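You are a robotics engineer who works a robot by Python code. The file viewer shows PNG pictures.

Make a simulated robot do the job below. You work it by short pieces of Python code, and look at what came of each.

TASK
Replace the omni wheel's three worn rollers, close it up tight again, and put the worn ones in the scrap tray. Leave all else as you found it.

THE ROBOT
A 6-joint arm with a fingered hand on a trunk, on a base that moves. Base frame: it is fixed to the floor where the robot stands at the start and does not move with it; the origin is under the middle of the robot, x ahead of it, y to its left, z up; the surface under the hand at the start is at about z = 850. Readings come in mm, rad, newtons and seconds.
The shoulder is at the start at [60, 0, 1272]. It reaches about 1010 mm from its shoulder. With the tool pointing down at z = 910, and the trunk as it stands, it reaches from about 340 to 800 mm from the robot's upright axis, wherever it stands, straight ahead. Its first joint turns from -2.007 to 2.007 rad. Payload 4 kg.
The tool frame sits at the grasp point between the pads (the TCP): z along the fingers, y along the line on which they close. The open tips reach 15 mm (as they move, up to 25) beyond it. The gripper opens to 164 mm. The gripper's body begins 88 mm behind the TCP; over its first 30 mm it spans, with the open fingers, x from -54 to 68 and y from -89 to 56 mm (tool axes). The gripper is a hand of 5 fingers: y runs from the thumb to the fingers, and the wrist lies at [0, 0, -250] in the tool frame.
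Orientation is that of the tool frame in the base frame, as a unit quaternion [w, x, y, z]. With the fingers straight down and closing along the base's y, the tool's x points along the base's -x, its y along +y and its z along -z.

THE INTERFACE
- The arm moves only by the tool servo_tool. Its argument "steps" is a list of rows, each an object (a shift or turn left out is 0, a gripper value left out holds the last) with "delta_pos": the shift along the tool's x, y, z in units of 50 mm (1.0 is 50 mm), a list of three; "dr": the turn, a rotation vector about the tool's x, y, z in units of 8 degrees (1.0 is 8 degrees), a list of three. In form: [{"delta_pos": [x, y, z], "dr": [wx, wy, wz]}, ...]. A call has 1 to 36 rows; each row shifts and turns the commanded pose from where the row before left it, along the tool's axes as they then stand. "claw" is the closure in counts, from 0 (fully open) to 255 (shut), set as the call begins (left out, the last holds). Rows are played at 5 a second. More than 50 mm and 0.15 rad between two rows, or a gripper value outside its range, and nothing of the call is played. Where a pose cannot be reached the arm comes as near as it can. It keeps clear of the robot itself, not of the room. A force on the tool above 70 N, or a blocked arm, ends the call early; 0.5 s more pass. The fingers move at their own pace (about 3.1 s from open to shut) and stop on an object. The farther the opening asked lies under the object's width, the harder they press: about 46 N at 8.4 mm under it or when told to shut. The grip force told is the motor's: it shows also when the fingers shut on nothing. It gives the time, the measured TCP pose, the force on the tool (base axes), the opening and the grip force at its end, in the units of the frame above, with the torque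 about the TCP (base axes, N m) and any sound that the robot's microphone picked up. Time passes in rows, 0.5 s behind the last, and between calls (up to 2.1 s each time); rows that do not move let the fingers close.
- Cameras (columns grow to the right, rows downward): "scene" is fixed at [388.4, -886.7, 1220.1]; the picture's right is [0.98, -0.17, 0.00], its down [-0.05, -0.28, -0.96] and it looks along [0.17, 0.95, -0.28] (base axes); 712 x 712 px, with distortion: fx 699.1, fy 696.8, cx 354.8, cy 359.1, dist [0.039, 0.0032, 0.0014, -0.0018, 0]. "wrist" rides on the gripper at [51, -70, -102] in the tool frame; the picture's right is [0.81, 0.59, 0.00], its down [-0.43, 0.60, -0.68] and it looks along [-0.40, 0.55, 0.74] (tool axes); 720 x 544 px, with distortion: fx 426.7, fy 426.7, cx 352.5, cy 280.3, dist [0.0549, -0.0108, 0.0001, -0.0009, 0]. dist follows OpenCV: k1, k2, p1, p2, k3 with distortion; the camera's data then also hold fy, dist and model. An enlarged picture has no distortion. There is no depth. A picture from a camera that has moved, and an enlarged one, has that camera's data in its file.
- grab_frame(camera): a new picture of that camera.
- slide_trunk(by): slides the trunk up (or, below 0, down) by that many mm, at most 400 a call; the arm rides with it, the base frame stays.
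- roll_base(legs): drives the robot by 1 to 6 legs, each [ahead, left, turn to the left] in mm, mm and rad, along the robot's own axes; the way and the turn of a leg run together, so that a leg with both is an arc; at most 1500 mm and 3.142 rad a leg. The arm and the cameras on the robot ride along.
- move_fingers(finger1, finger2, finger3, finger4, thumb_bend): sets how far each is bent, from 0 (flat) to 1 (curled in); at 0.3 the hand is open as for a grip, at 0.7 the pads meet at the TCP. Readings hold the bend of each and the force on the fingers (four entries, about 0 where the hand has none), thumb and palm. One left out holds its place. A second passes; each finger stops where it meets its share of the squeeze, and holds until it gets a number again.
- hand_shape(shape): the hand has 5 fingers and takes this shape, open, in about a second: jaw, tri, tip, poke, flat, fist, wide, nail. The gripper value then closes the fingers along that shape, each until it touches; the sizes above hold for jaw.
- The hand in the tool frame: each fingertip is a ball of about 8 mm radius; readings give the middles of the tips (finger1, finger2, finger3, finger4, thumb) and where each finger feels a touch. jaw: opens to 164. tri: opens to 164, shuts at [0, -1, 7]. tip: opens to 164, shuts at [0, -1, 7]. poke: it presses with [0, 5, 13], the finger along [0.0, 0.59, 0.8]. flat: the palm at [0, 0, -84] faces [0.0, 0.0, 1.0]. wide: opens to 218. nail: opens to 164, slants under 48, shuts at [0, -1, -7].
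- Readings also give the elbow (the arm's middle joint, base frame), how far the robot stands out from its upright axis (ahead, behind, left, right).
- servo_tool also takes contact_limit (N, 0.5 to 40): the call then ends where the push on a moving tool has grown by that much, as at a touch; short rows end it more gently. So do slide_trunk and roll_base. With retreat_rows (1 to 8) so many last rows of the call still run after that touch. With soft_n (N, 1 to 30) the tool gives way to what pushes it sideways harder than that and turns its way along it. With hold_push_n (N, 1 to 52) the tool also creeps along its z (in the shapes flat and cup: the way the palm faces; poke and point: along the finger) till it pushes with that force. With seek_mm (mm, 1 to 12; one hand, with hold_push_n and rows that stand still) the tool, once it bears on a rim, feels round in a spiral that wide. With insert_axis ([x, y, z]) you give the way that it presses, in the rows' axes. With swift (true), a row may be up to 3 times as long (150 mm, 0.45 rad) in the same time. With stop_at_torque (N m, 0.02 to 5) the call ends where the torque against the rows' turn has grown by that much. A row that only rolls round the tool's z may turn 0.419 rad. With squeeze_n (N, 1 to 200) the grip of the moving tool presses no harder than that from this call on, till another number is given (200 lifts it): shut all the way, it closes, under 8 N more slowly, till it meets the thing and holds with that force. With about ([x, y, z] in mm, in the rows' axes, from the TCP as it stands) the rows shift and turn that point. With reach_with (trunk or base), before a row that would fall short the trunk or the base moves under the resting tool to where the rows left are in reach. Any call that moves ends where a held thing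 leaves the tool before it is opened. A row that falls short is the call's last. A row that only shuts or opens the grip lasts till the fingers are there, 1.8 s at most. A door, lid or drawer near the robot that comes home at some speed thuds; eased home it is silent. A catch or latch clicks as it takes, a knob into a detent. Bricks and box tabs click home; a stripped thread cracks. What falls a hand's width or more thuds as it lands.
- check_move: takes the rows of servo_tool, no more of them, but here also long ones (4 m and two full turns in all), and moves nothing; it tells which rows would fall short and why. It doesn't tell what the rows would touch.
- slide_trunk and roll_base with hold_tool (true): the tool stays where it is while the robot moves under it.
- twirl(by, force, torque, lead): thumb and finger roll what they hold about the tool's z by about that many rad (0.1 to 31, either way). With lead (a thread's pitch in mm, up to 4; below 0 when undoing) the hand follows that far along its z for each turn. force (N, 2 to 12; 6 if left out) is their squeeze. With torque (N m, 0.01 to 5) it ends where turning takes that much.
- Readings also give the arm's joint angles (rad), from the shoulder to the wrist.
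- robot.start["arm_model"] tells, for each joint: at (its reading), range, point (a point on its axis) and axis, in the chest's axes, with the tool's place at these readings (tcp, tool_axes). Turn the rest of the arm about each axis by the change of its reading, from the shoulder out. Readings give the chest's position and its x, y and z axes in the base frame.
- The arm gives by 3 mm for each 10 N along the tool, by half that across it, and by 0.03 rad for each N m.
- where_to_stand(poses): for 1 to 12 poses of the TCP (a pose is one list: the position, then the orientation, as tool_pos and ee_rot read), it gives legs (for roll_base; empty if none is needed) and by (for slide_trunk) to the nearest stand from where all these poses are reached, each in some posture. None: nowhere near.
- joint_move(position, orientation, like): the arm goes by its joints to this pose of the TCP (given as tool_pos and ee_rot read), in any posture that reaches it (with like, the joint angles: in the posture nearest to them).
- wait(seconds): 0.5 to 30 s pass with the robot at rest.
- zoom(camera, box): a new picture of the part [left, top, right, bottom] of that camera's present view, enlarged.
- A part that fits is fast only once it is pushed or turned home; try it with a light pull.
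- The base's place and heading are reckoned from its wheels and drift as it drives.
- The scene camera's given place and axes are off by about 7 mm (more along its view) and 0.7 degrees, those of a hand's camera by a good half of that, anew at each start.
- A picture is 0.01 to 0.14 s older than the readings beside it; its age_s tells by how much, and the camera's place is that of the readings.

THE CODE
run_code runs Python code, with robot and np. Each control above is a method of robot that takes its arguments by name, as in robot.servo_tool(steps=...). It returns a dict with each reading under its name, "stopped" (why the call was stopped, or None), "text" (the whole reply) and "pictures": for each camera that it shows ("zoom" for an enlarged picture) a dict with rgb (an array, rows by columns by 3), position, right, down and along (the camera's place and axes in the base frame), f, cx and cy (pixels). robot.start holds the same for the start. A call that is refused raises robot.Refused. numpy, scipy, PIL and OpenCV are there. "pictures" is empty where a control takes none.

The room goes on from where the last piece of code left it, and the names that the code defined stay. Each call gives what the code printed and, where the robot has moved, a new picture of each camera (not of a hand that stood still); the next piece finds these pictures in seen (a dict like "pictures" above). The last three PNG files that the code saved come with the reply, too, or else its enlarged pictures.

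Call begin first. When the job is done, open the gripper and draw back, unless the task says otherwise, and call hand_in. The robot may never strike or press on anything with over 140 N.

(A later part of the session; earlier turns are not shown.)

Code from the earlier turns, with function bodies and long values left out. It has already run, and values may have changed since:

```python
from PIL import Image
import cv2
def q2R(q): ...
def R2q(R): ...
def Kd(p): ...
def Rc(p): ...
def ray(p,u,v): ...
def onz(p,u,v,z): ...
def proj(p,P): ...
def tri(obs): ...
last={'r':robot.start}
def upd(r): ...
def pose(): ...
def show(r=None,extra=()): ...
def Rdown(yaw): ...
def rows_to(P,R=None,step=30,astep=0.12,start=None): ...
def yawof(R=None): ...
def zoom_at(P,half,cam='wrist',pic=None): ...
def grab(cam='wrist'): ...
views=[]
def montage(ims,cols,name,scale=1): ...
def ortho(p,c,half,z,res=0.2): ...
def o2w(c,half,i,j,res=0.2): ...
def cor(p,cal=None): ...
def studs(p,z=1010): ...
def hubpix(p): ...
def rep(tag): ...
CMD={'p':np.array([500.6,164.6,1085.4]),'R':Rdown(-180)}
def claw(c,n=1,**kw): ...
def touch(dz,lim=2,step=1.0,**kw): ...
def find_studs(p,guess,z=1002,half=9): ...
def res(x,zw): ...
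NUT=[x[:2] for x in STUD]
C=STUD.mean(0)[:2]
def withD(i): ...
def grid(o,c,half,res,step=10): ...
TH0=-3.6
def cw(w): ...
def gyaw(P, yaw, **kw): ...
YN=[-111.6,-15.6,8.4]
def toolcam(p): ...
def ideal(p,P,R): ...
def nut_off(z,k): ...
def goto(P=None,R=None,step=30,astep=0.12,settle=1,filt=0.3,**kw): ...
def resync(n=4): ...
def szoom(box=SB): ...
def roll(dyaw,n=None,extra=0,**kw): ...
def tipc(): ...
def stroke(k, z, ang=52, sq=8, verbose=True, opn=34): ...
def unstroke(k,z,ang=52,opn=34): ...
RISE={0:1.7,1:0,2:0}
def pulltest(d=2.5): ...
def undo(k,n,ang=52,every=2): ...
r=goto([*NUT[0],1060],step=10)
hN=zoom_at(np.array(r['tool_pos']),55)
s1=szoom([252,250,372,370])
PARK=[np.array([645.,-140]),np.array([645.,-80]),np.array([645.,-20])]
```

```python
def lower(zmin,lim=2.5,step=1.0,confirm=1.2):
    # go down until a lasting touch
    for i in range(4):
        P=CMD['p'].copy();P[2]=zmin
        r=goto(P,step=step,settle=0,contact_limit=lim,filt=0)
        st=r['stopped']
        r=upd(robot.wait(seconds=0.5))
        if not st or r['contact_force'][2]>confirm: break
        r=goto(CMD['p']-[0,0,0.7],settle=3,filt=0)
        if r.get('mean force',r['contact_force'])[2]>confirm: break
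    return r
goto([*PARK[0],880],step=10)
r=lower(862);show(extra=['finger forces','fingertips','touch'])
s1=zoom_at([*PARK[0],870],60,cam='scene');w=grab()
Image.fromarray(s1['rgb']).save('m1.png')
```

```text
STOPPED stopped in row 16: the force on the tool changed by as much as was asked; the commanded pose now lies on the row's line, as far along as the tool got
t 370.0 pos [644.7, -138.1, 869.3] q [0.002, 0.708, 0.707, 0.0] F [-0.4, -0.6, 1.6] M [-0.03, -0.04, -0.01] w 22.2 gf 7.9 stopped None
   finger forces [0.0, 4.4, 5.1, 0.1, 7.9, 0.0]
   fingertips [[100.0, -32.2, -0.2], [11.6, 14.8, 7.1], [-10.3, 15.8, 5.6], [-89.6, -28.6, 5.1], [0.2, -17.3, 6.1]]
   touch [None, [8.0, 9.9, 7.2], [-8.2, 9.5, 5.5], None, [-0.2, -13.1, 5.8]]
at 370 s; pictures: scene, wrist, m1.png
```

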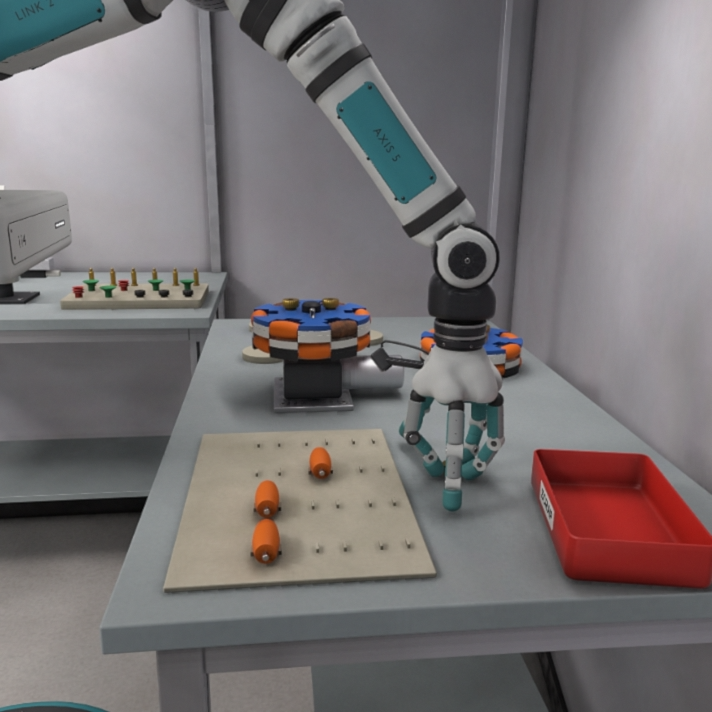

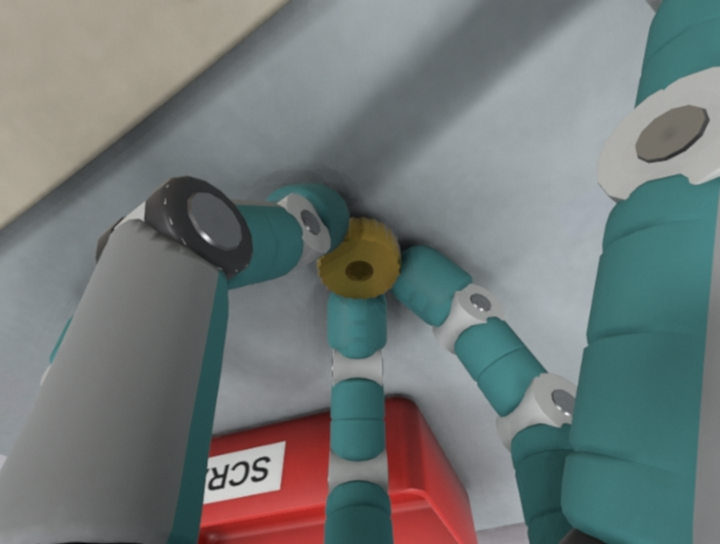

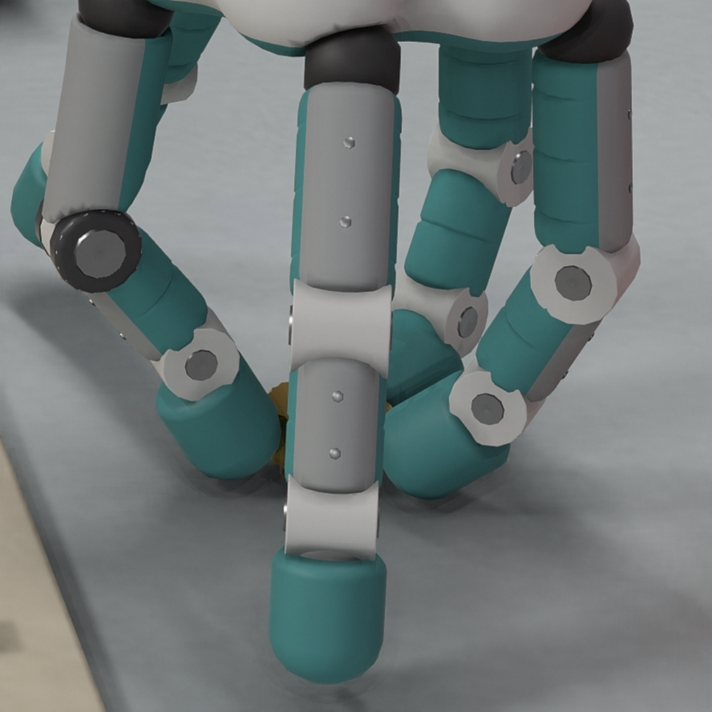

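```python
PARKED={0:np.array(last['r']['tool_pos'])}
claw(cw(40),2)
goto(CMD['p']+[0,0,40],step=8,settle=2)
pk0=grab()
goto([*PARK[0],1060],step=30)
k=1
gyaw([*NUT[k],1050],YN[k]-26,step=25,claw=cw(36),settle=2)
r=goto([*NUT[k],1020],step=10);r=goto([*NUT[k],1006.5],step=3,contact_limit=4);show()
w=grab();q=ideal(w,CMD['p'],CMD['R']);print([(kk,a-NUT[kk]) for kk,a,s in find_studs(q,NUT)])
Image.fromarray(pk0['rgb']).save('m1.png')
r=claw(255,3,squeeze_n=20);print(tipc(),r['contact_force'],r['gripper_width'])
for i in range(4):
    r=roll(3,extra=2);print(round(yawof(),1),r['moment'],r['contact_force'])
r=roll(40,n=8,extra=1);show()
RISE[k]+=0.18
unstroke(k,1006+RISE[k])
```

```text
t 381.8 pos [479.4, 192.8, 1006.4] q [0.0, 0.355, 0.935, 0.0] F [-0.2, 0.1, -0.3] M [0.0, -0.03, -0.04] w 36.7 gf 0.0 stopped None
[(1, array([0.7, 0.9])), (2, array([1.1, 0.9]))]
[-0.865  0.836 17.574] [0.7, 2.5, -0.1] 20.9
-38.6 [0.03, -0.04, 0.0] [0.0, 3.0, -0.9]
-35.9 [0.05, -0.04, -0.03] [0.6, 3.8, -0.2]
-32.9 [0.08, -0.05, -0.05] [0.7, 2.7, -0.5]
-29.9 [0.09, -0.02, -0.03] [0.5, 2.9, -0.9]
t 389.1 pos [479.9, 192.9, 1006.9] q [0.0, -0.093, 0.996, 0.001] F [0.7, 3.3, -0.2] M [0.04, -0.03, 0.0] w 21.1 gf 19.3 stopped None
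at 392 s; pictures: scene, wrist, m1.png
```

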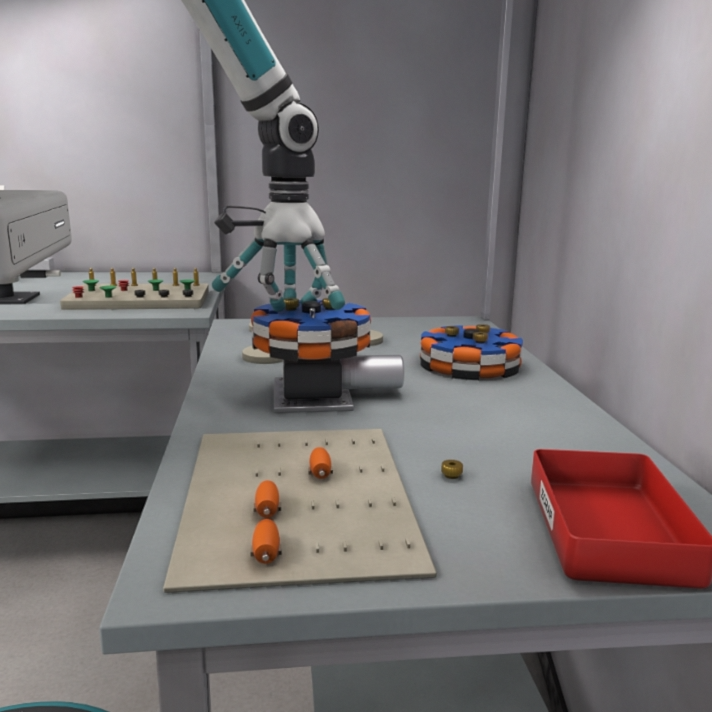

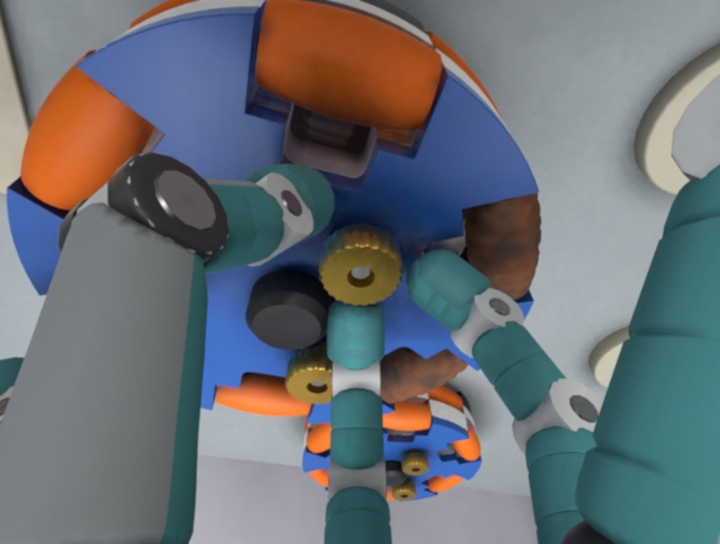

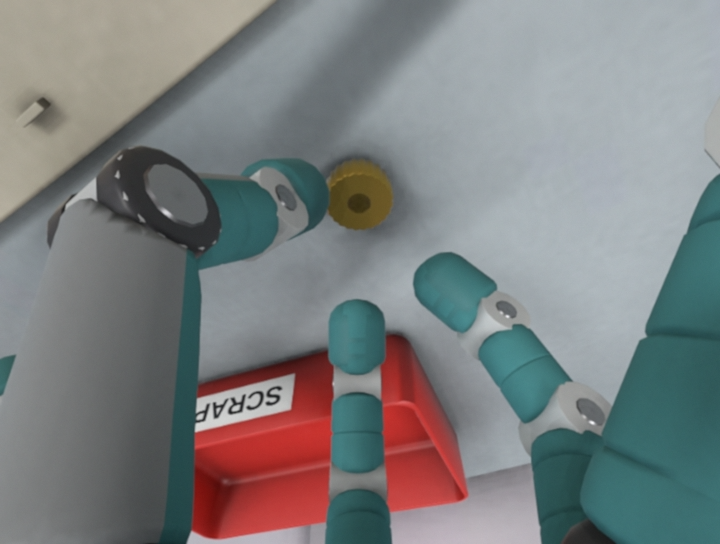

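```python
def undo(k,n,ang=52,every=2,test_from=4.2):
    for i in range(n):
        z=1006+RISE[k]
        r=stroke(k,z,ang,verbose=False);RISE[k]+=1.25*ang/360
        F=np.array(r['contact_force']);
        print(round(RISE[k],2),r['contact_force'],r['gripper_width'],end=' | ')
        assert np.linalg.norm(F)<12
        CMD['p'][:2]-=np.clip(0.06*F[:2],-0.3,0.3)
        if i%every==every-1 and RISE[k]>test_from:
            f=pulltest();print('pull',f)
            if f>-1.5:
                f=pulltest(2);print('  more',f)
                if f>-1.5: print('free');return True
            goto([*NUT[k],1006+RISE[k]],settle=0,filt=0)
        unstroke(k,1006+RISE[k],ang)
    return False
CMD['p'][:2]-=[0.3,0.7];goto([*NUT[1],1006.2],filt=0)
free=undo(1,16)
s1=szoom([252,270,372,390])
Image.fromarray(s1['rgb']).save('m1.png')
```

```text
0.36 [0.2, -0.8, -0.4] 22.3 | 0.54 [1.3, 0.4, 0.6] 22.4 | 0.72 [0.1, -1.4, 0.1] 21.3 | 0.9 [1.2, -0.5, -0.1] 21.4 | 1.08 [0.1, -0.6, -0.4] 19.2 | 1.26 [0.0, 0.5, -0.1] 22.3 | 1.44 [1.7, 0.9, 0.0] 22.8 | 1.62 [1.4, 1.4, 0.9] 19.7 | 1.81 [-0.5, -1.0, 0.6] 22.9 | 1.99 [0.3, 0.4, 0.1] 22.7 | 2.17 [-0.2, 0.3, 0.4] 23.6 | 2.35 [1.1, 0.7, 0.0] 21.0 | 2.53 [1.2, -0.4, -0.9] 20.5 | 2.71 [0.8, -1.6, -0.2] 21.9 | 2.89 [0.9, -1.0, -0.2] 23.1 | 3.07 [1.3, -1.8, -0.9] 21.9 |
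at 484 s; pictures: scene, wrist, m1.png
```

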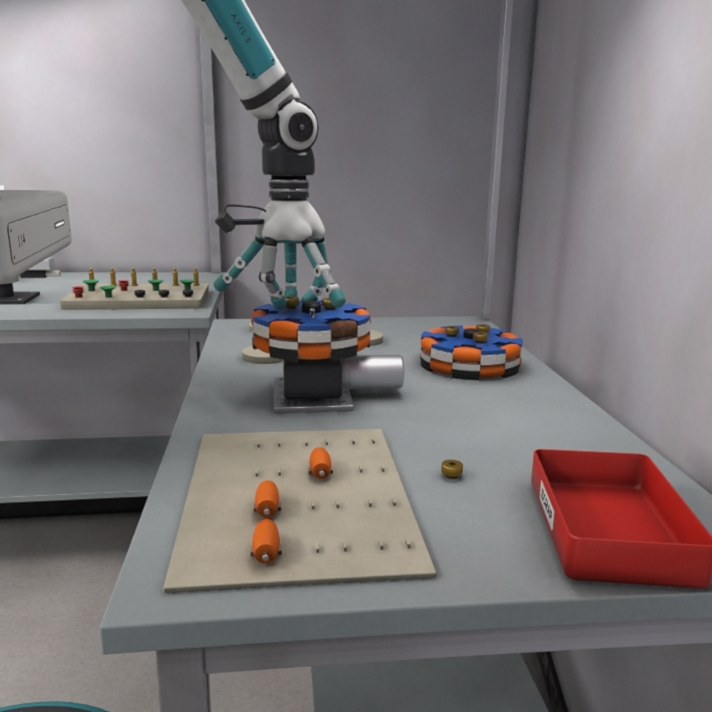

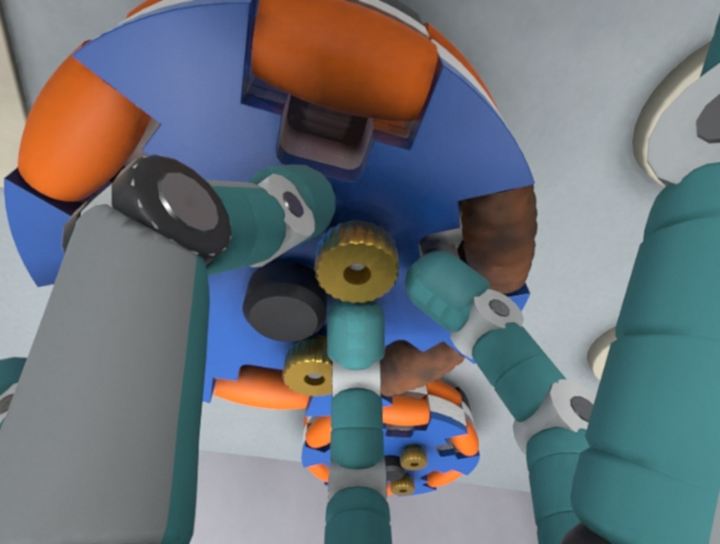

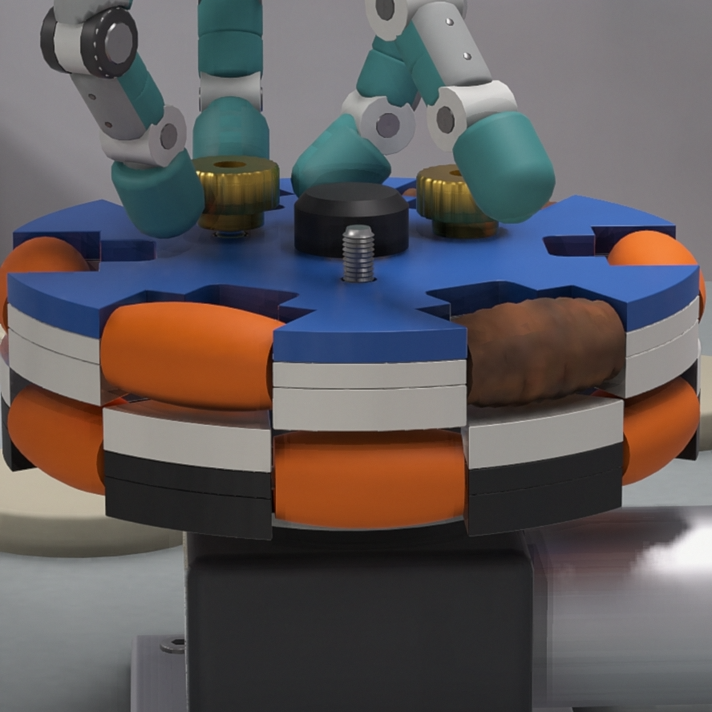

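```python
free=undo(1,18)
s1=szoom([252,270,372,390])
Image.fromarray(s1['rgb']).save('m1.png')
```

```text
3.25 [1.5, 1.0, 0.7] 21.2 | 3.43 [-0.4, -1.4, 0.2] 20.5 | 3.61 [0.4, 0.9, 0.3] 22.0 | 3.79 [1.7, 2.6, 0.6] 20.6 | 3.97 [0.1, -0.2, 0.3] 21.4 | 4.15 [-0.6, 1.3, 0.2] 21.0 | 4.33 [2.4, -2.1, -1.0] 22.1 | 4.51 [-1.2, 0.9, -0.2] 19.7 | pull -3.72
4.69 [-0.6, -1.7, -0.3] 20.0 | 4.87 [0.3, 3.3, 0.2] 23.0 | pull -2.69
5.05 [-2.3, 1.8, 0.3] 23.0 | 5.24 [-1.5, -1.9, -0.2] 20.2 | pull -4.45
5.42 [0.3, 0.8, 0.1] 22.4 | 5.6 [-0.7, 0.7, -0.5] 22.3 | pull -0.47
  more -1.12
free
at 567 s; pictures: scene, wrist, m1.png
```

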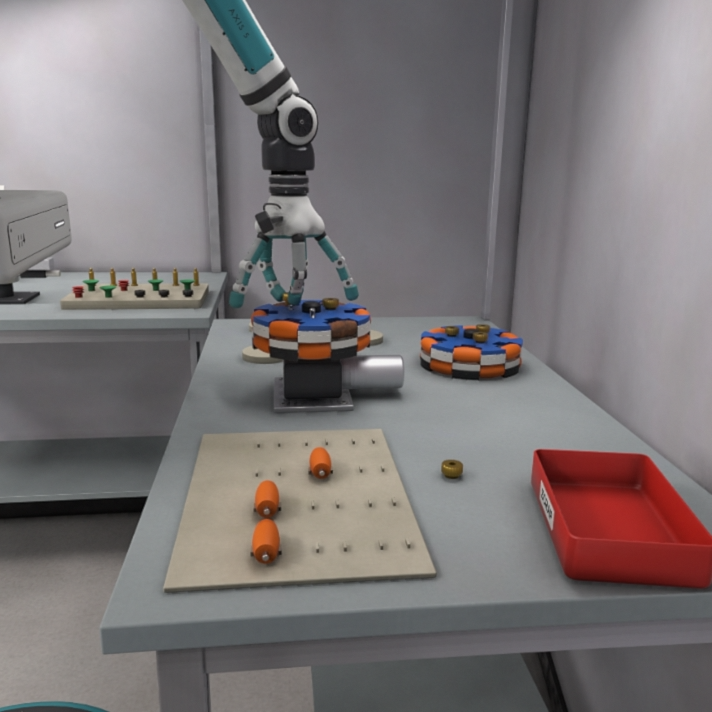

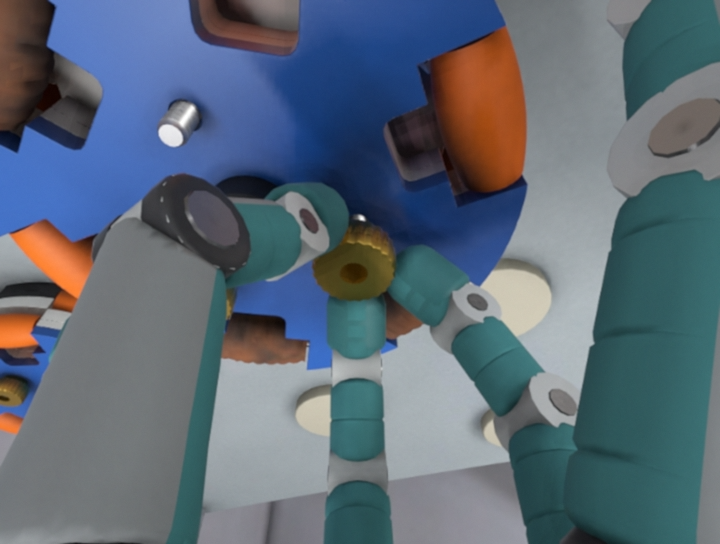

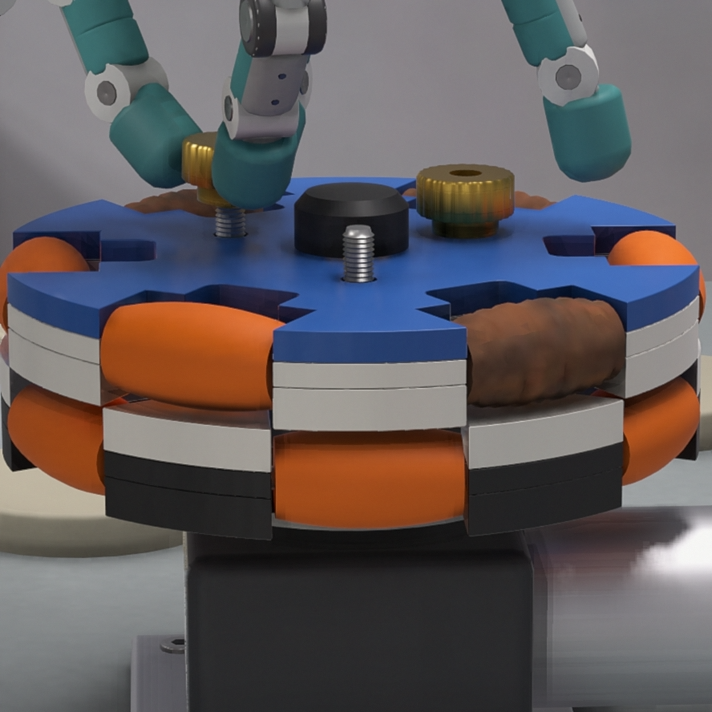

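```python
def park(k):
    r=goto(CMD['p']+[0,0,14],step=2,contact_limit=4,filt=0);show()
    assert not r['stopped']
    r=goto([*NUT[k],1060],step=10);show()
    assert r['gripper_width']>16
    gyaw([*PARK[k],1060],-90,step=25)
    goto([*PARK[k],900],step=25,settle=2);goto([*PARK[k],877],step=10)
    r=lower(864);show()
    assert r['tool_pos'][2]>865
    PARKED[k]=np.array(last['r']['tool_pos'])
    claw(cw(40),2)
    goto(CMD['p']+[0,0,40],step=8,settle=2)
    p=grab()
    goto([*PARK[k],1060],step=30)
    return p
pk1=park(1);Image.fromarray(pk1['rgb']).save('m1.png')
k=2
gyaw([*NUT[k],1050],YN[k]-26,step=25,claw=cw(36),settle=2)
r=goto([*NUT[k],1020],step=10);r=goto([*NUT[k],1006.5],step=3,contact_limit=4);show()
w=grab();q=ideal(w,CMD['p'],CMD['R']);print([(kk,a-NUT[kk]) for kk,a,s in find_studs(q,NUT)])
```

```text
t 569.3 pos [481.3, 192.6, 1030.1] q [0.001, -0.091, 0.996, -0.001] F [-1.1, 0.4, -0.1] M [-0.02, -0.05, 0.0] w 22.5 gf 8.2 stopped None
t 570.6 pos [478.8, 194.1, 1059.8] q [0.001, -0.091, 0.996, -0.001] F [0.8, -0.2, -1.5] M [-0.04, 0.01, 0.01] w 22.8 gf 8.9 stopped None
STOPPED stopped in row 12: the force on the tool changed by as much as was asked; the commanded pose now lies on the row's line, as far along as the tool got
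STOPPED stopped in row 2: the force on the tool changed by as much as was asked; the commanded pose now lies on the row's line, as far along as the tool got
t 584.0 pos [646.0, -79.4, 866.9] q [-0.001, 0.706, 0.709, 0.001] F [0.6, -1.0, 1.4] M [0.04, 0.02, -0.02] w 23.0 gf 8.0 stopped None
t 594.2 pos [542.8, 189.1, 1006.5] q [0.0, 0.153, 0.988, -0.001] F [0.2, 0.8, -0.1] M [0.03, -0.03, 0.02] w 36.0 gf 0.1 stopped None
[(2, array([0.3, 0.9]))]
at 594 s; pictures: scene, wrist, m1.png
```

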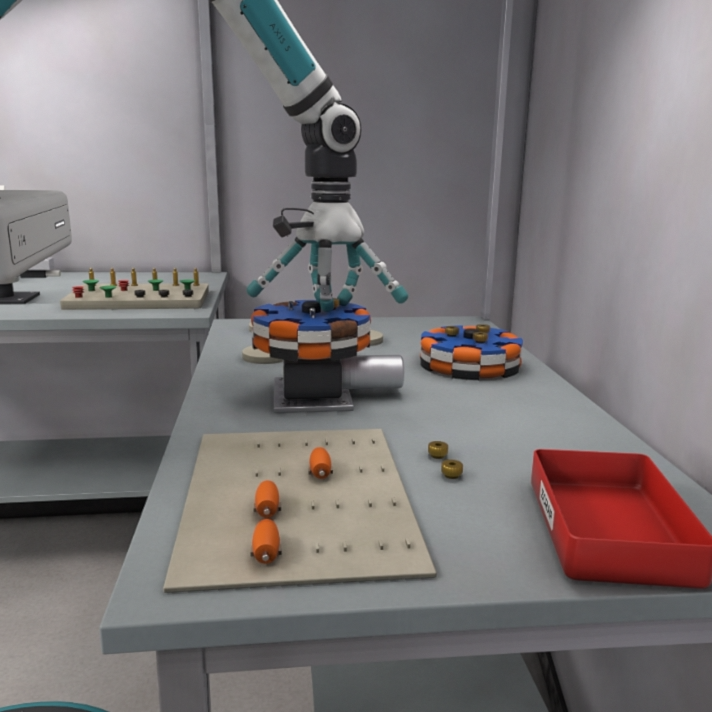

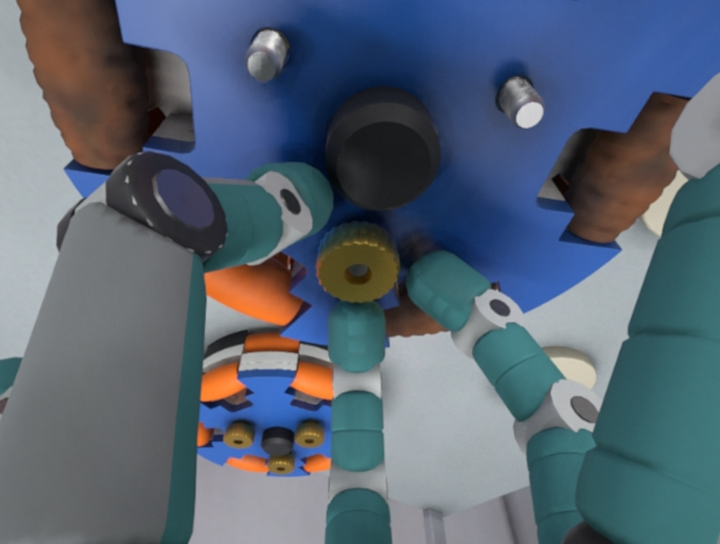

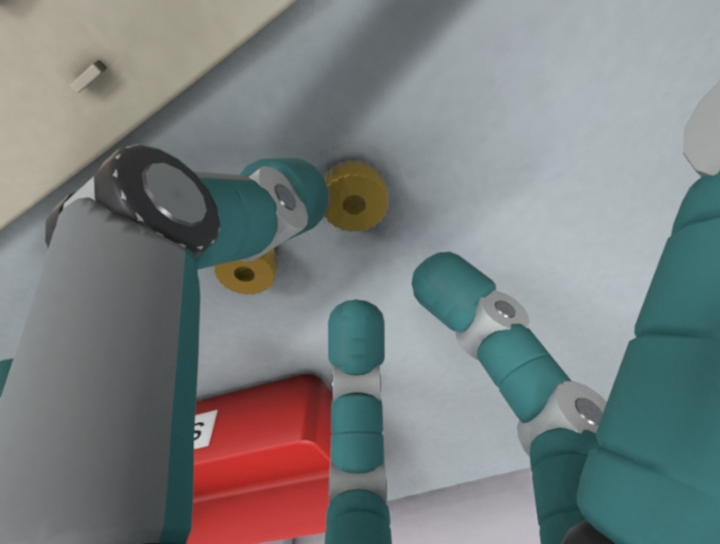

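```python
r=claw(255,3,squeeze_n=20);print(tipc(),r['contact_force'],r['gripper_width'])
for i in range(4):
    r=roll(3,extra=2);print(round(yawof(),1),r['moment'],r['contact_force'])
r=roll(40,n=8,extra=1);show()
RISE[k]+=0.18
unstroke(k,1006+RISE[k])
free=undo(2,15)
s1=szoom([252,270,372,390])
Image.fromarray(s1['rgb']).save('m1.png')
```

```text
[-1.138  0.419 18.133] [0.3, 1.7, 0.0] 21.9
-14.6 [0.05, -0.01, -0.01] [0.8, 2.1, -0.6]
-11.5 [0.05, -0.01, -0.03] [1.0, 3.0, -0.9]
-8.5 [0.02, 0.01, -0.02] [0.7, 0.4, 0.9]
-5.4 [-0.02, 0.0, -0.01] [0.5, -0.4, 0.4]
t 600.8 pos [543.1, 189.6, 1006.4] q [-0.002, -0.296, 0.955, 0.0] F [0.4, 2.7, -0.7] M [0.03, -0.01, -0.01] w 22.1 gf 20.1 stopped None
0.36 [0.9, -0.8, 0.9] 21.0 | 0.54 [0.3, 0.9, -0.3] 23.2 | 0.72 [-0.9, -0.6, 0.0] 23.1 | 0.9 [0.5, 2.5, -1.9] 22.9 | 1.08 [0.2, 1.0, 0.1] 22.9 | 1.26 [1.0, 0.0, 0.4] 22.3 | 1.44 [0.0, 0.0, 0.3] 21.3 | 1.62 [0.4, -0.7, 0.5] 22.5 | 1.81 [0.7, 2.2, 0.8] 24.2 | 1.99 [1.7, -0.8, -0.6] 20.8 | 2.17 [1.2, -1.8, 2.1] 19.2 | 2.35 [1.0, -0.6, 0.3] 22.6 | 2.53 [0.7, 1.0, 1.3] 21.3 | 2.71 [-0.8, 0.3, 0.0] 20.1 | 2.89 [-1.2, 0.0, -0.5] 22.2 |
at 690 s; pictures: scene, wrist, m1.png
```

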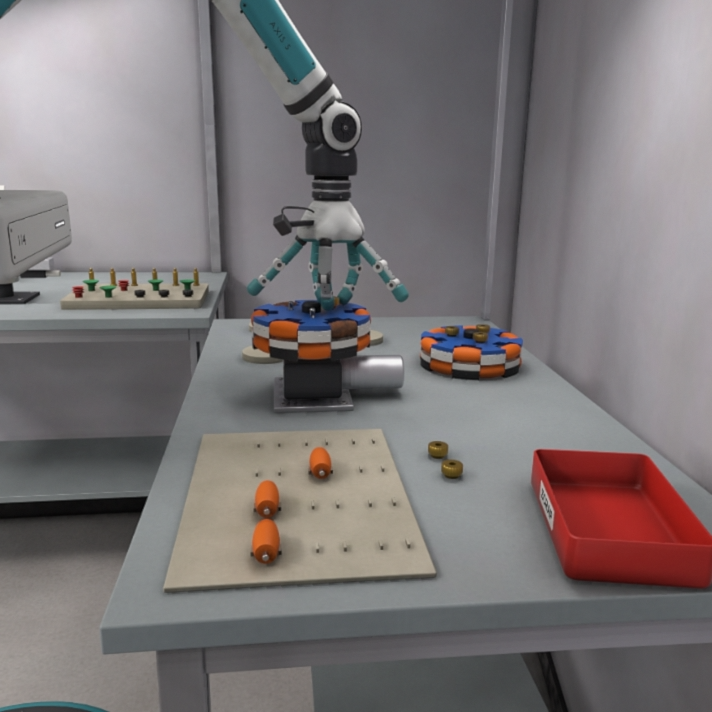

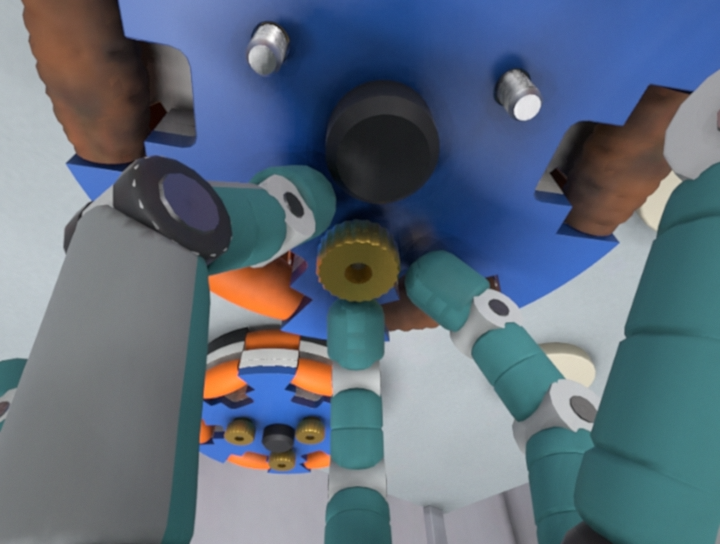

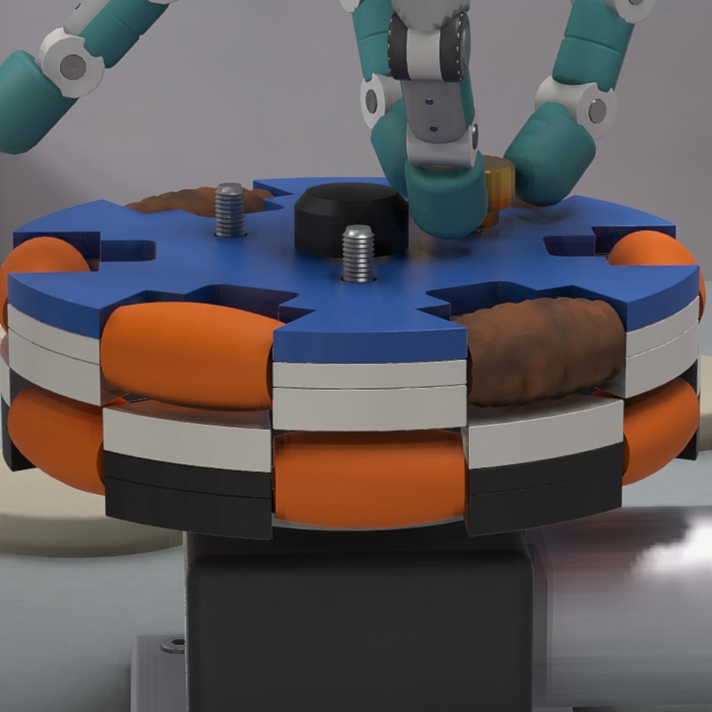

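```python
free=undo(2,20,test_from=4.6)
s1=szoom([252,270,372,390])
Image.fromarray(s1['rgb']).save('m1.png')
```

```text
3.07 [2.3, 0.5, -0.1] 22.3 | 3.25 [-0.1, -0.7, 2.8] 20.0 | 3.43 [0.7, -2.2, -0.1] 22.5 | 3.61 [0.5, -1.5, 0.9] 20.7 | 3.79 [0.3, 1.8, 0.5] 22.6 | 3.97 [-0.2, 0.0, 1.0] 22.7 | 4.15 [0.5, 0.3, 0.4] 23.2 | 4.33 [0.4, -1.1, 0.5] 22.3 | 4.51 [0.4, -1.2, 0.9] 19.1 | 4.69 [1.7, -1.1, 0.4] 21.4 | pull -2.17
4.87 [-0.8, -1.5, -0.3] 20.3 | 5.05 [0.1, 0.1, -0.4] 22.6 | pull -3.67
5.24 [1.0, 2.0, 0.2] 22.2 | 5.42 [0.0, -0.1, -0.6] 21.8 | pull -1.01
  more -0.51
free
at 771 s; pictures: scene, wrist, m1.png
```

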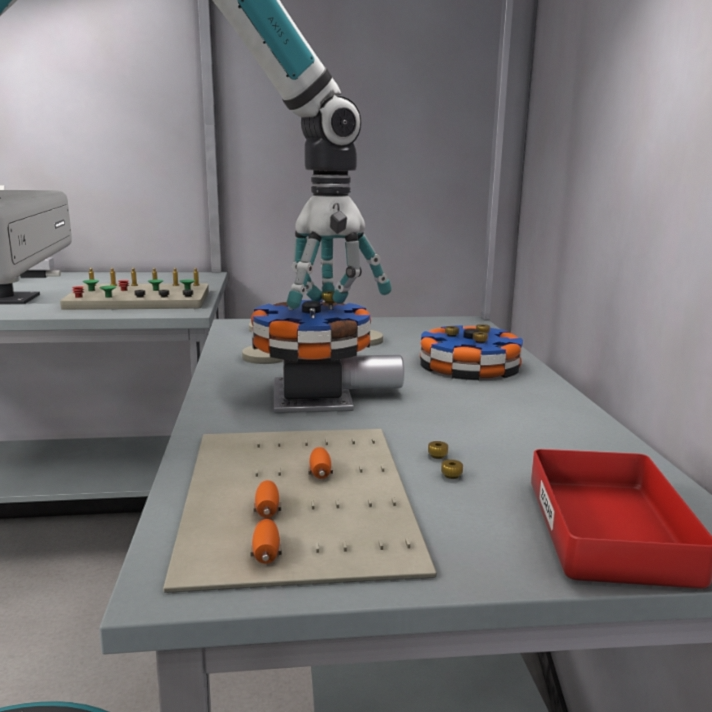

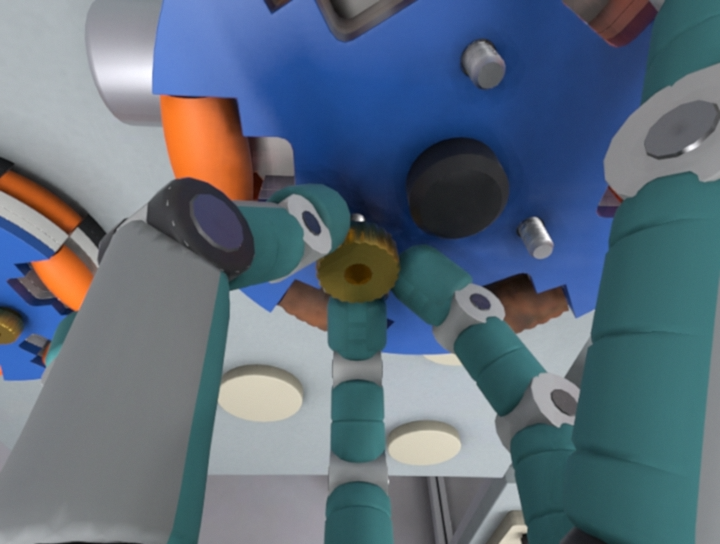

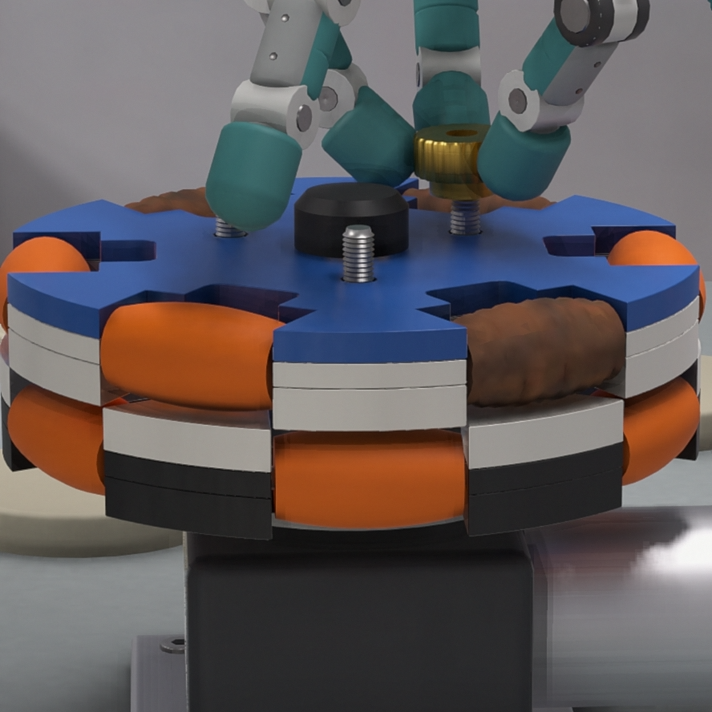

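```python
pk2=park(2)
gyaw([500,150,1120],-40,step=30,claw=0)
gyaw([470,400,1100],0,step=30,settle=3);show()
wp=grab()
Image.fromarray(grid(ortho(cor(wp),[520,480],250,861,0.5),[520,480],250,0.5,50)).save('m1.png')
```

```text
t 772.7 pos [543.1, 189.7, 1031.0] q [-0.001, -0.296, 0.955, 0.0] F [-0.2, -0.7, -1.1] M [-0.01, 0.02, 0.0] w 22.3 gf 7.7 stopped None
t 773.9 pos [542.9, 189.3, 1060.5] q [-0.001, -0.296, 0.955, 0.0] F [0.7, 0.1, -0.5] M [-0.02, -0.05, -0.04] w 22.3 gf 8.0 stopped None
STOPPED stopped in row 12: the force on the tool changed by as much as was asked; the commanded pose now lies on the row's line, as far along as the tool got
STOPPED stopped in row 3: the force on the tool changed by as much as was asked; the commanded pose now lies on the row's line, as far along as the tool got
t 788.1 pos [645.7, -20.4, 867.1] q [-0.001, 0.708, 0.706, -0.003] F [-0.1, 1.0, 2.3] M [-0.01, 0.01, 0.0] w 21.6 gf 8.0 stopped None
t 798.1 pos [469.9, 400.1, 1102.1] q [0.0, 0.0, 1.0, 0.0] F [0.9, -0.1, 0.1] M [-0.01, -0.01, 0.0] w 163.6 gf 0.0 stopped None
at 798 s; pictures: scene, wrist, m1.png
```

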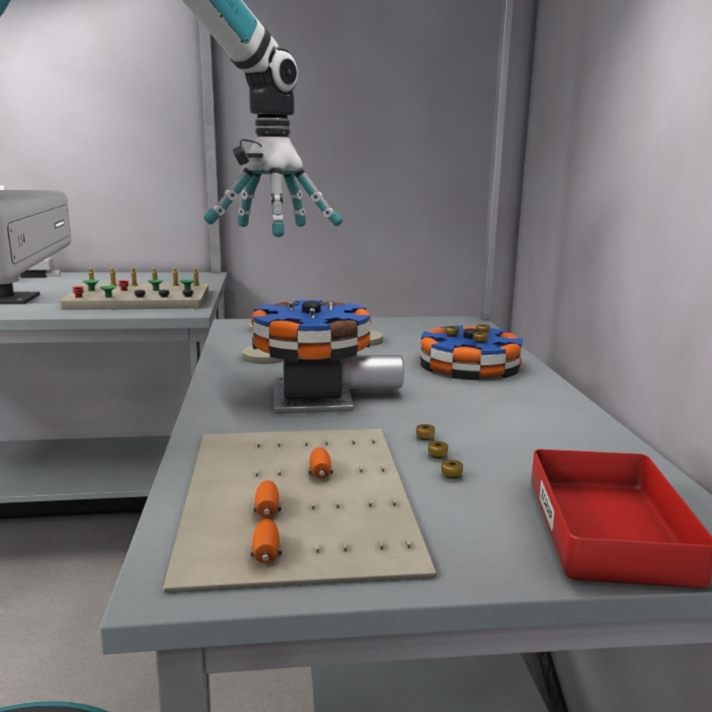

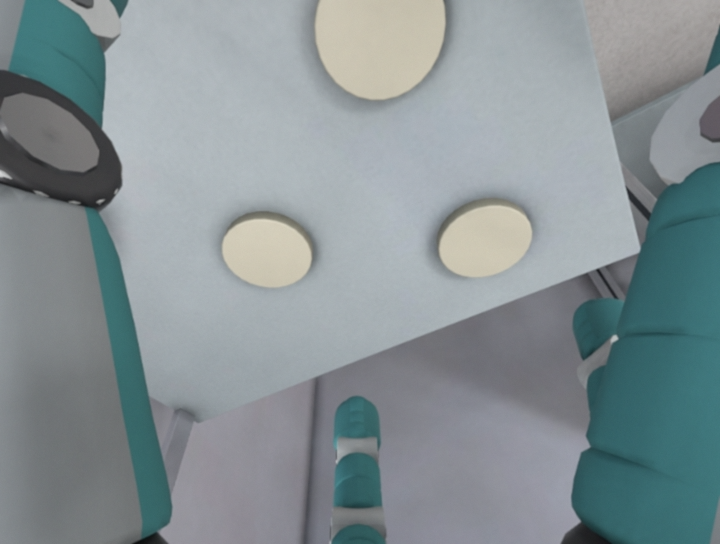

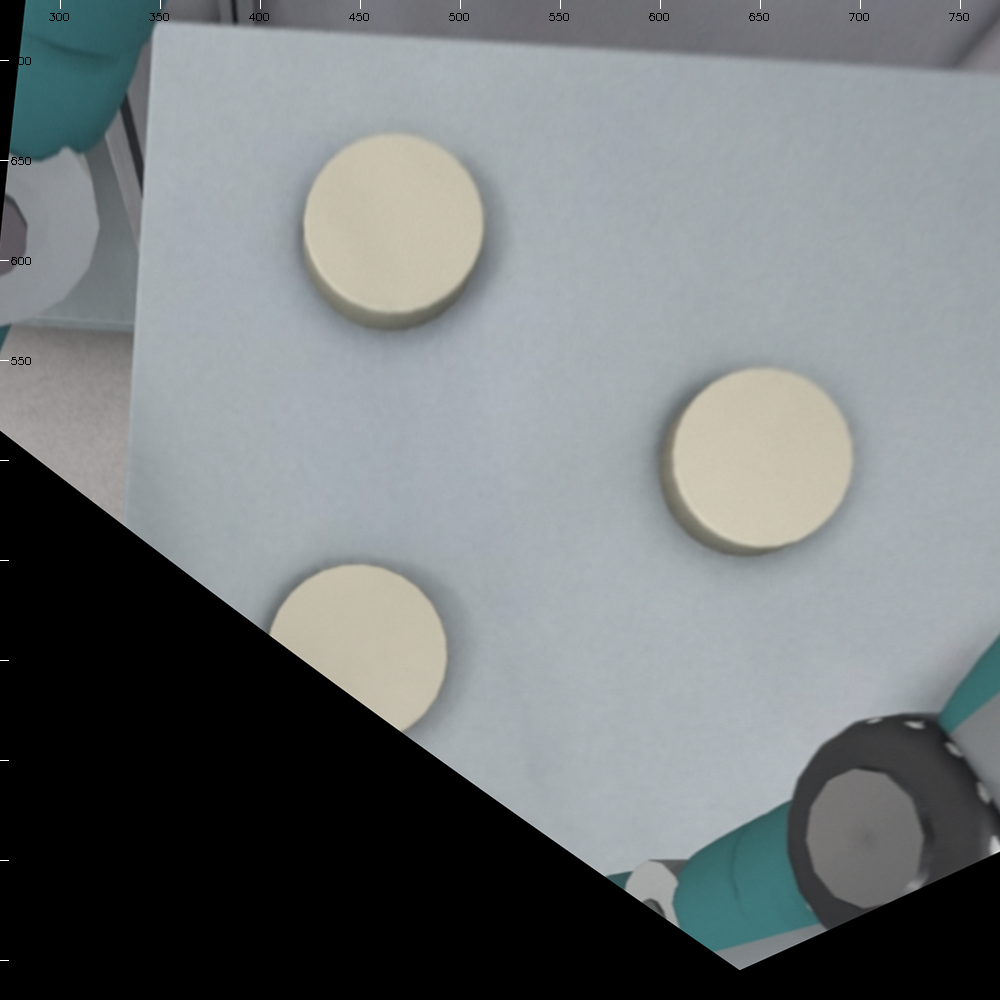

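```python
PAD=np.array([448.5,403.])
def wr(r): return cw(r*1.81-10.5)
gyaw([*C,1060],56.4,step=25,claw=cw(68),settle=4);show(extra=['fingertips'])
goto([*C,1012],step=8)
r=lower(998,lim=2.5);show(extra=['fingertips','finger forces','touch']);print(CMD['p'])
s1=szoom([252,270,372,390])
Image.fromarray(s1['rgb']).save('m1.png')
for i in range(2):
    r=goto(CMD['p']-[0,0,0.7],settle=3,filt=0);show(extra=['finger forces','touch']);print(CMD['p'])
goto([*C,1040],step=10);show()
```

```text
t 801.2 pos [512.0, 173.8, 1059.1] q [0.002, -0.471, 0.882, 0.001] F [0.7, 0.5, 0.9] M [0.03, 0.01, 0.0] w 69.0 gf 0.1 stopped None
   fingertips [[111.0, -35.8, -9.5], [24.2, 34.2, 7.1], [-25.6, 33.8, 6.1], [-112.0, -37.5, -10.8], [-0.9, -41.9, 6.1]]
STOPPED stopped in row 10: the force on the tool changed by as much as was asked; the commanded pose now lies on the row's line, as far along as the tool got
t 806.9 pos [509.0, 171.8, 1003.1] q [0.001, -0.471, 0.882, 0.002] F [0.4, 0.5, 2.8] M [0.02, 0.13, -0.03] w 69.4 gf 0.0 stopped None
   fingertips [[112.6, -35.6, -10.4], [25.3, 33.4, 5.8], [-25.6, 33.8, 6.1], [-112.0, -37.5, -10.8], [-0.9, -41.9, 6.1]]
   finger forces [0.0, 2.4, 0.6, 0.0, 0.0, 0.0]
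   touch [None, [25.0, 32.1, 14.7], [-22.9, 33.7, 16.0], None, None]
[ 509.27   172.563 1003.   ]
t 807.8 pos [509.1, 171.6, 1002.4] q [0.0, -0.471, 0.882, 0.003] F [0.5, 0.6, 4.9] M [0.04, 0.13, -0.04] w 69.7 gf 0.0 stopped None
   finger forces [0.0, 3.8, 1.0, 0.0, 0.3, 0.0]
   touch [None, [26.0, 32.7, 14.0], [-25.8, 33.6, 15.3], None, [0.2, -45.1, 14.9]]
[ 509.27   172.563 1002.3  ]
t 808.7 pos [508.9, 171.8, 1002.5] q [-0.001, -0.471, 0.882, 0.002] F [0.6, -0.2, 6.9] M [0.0, 0.23, -0.01] w 69.4 gf 0.0 stopped None
   finger forces [0.0, 5.3, 0.1, 0.1, 0.3, 0.0]
   touch [None, [25.1, 33.4, 16.2], None, None, None]
[ 509.27   172.563 1001.6  ]
t 810.1 pos [509.1, 174.7, 1041.6] q [0.001, -0.472, 0.882, 0.0] F [0.1, 0.2, 0.0] M [0.01, 0.0, 0.03] w 69.4 gf 0.2 stopped None
at 810 s; pictures: scene, wrist, m1.png
```

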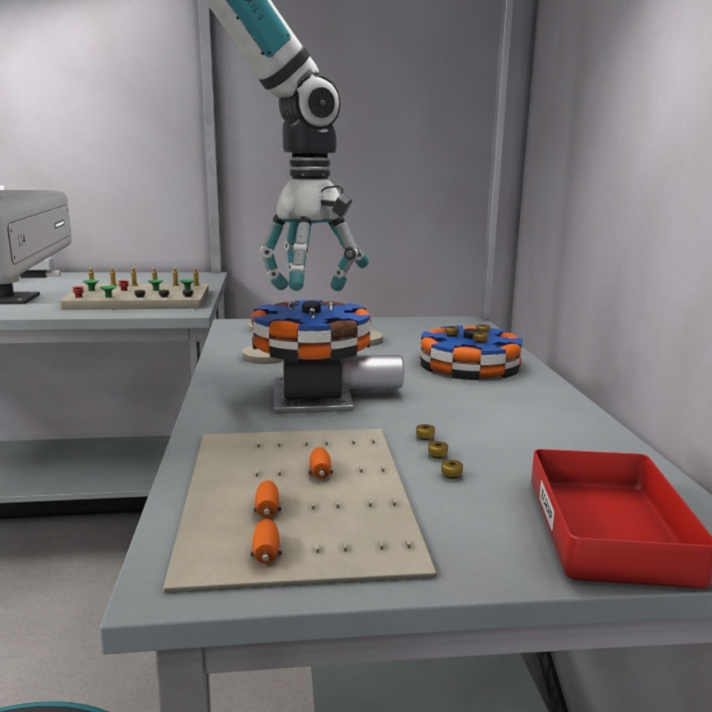

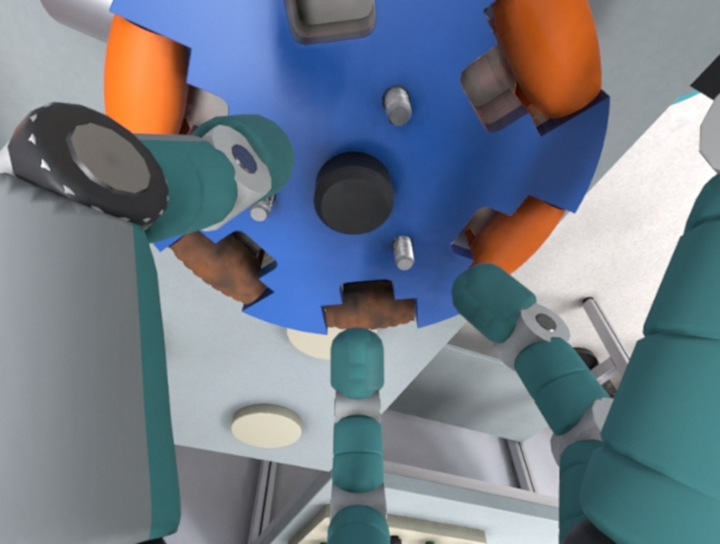

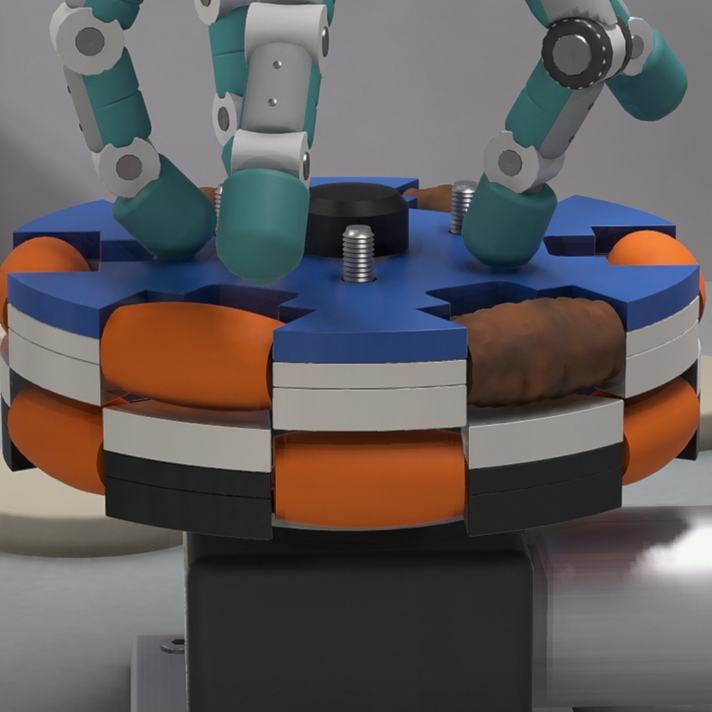

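```python
def dirv(a): return np.array([np.cos(np.radians(a)),np.sin(np.radians(a))])
YC=26.4
GC=C+22*dirv(116.4)
gyaw([*GC,1030],YC,step=15,claw=cw(151),settle=8);show(extra=['fingertips'])
goto([*GC,1008],step=6,settle=2);show()
w=grab();q=ideal(w,CMD['p'],CMD['R'])
o=ortho(q,C,110,988,0.25)
ft=np.array(last['r']['fingertips'])
for f in ft:
    P=CMD['p']+CMD['R']@f;n=o.shape[0]
    cv2.circle(o,(int((P[0]-C[0])/.25+n/2),int((C[1]-P[1])/.25+n/2)),32,(255,255,0),1)
def draw_cover(o,c,res,Cc=None,th=None,col=(255,0,0)):
    Cc=C if Cc is None else Cc;th=TH0 if th is None else th;n=o.shape[0];pts=[]
    for k in range(6):
        a=th+60*k;e=dirv(a);t=dirv(a+90)
        for r_,l in [(88.3,-24),(65.5,-24),(65.5,-13),(51,-13),(51,13),(65.5,13),(65.5,24),(88.3,24)]: pts.append(Cc+r_*e+l*t)
        for b in np.linspace(16,44,8): pts.append(Cc+91.5*dirv(a+b))
    pts=np.array(pts);px=np.c_[(pts[:,0]-c[0])/res+n/2-.5,(c[1]-pts[:,1])/res+n/2-.5]
    cv2.polylines(o,[np.round(px*16).astype(np.int32)],True,col,1,cv2.LINE_AA,4);return o
Image.fromarray(draw_cover(o,C,.25)).save('m2.png')
s1=szoom([242,260,382,400])
Image.fromarray(s1['rgb']).save('m1.png')
```

```text
t 812.8 pos [499.2, 191.3, 1030.0] q [-0.001, -0.229, 0.973, 0.003] F [0.1, 0.4, 0.6] M [0.0, 0.02, 0.03] w 151.4 gf 0.1 stopped None
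   fingertips [[112.6, -35.6, -10.4], [48.4, 67.0, 6.6], [-50.2, 67.8, 7.1], [-112.0, -37.5, -10.8], [0.2, -84.3, 6.2]]
t 814.1 pos [499.6, 193.5, 1006.9] q [-0.001, -0.229, 0.973, 0.003] F [-0.1, -0.9, 0.1] M [-0.01, 0.01, 0.0] w 151.4 gf 0.0 stopped None
at 814 s; pictures: scene, wrist, m2.png, m1.png
```

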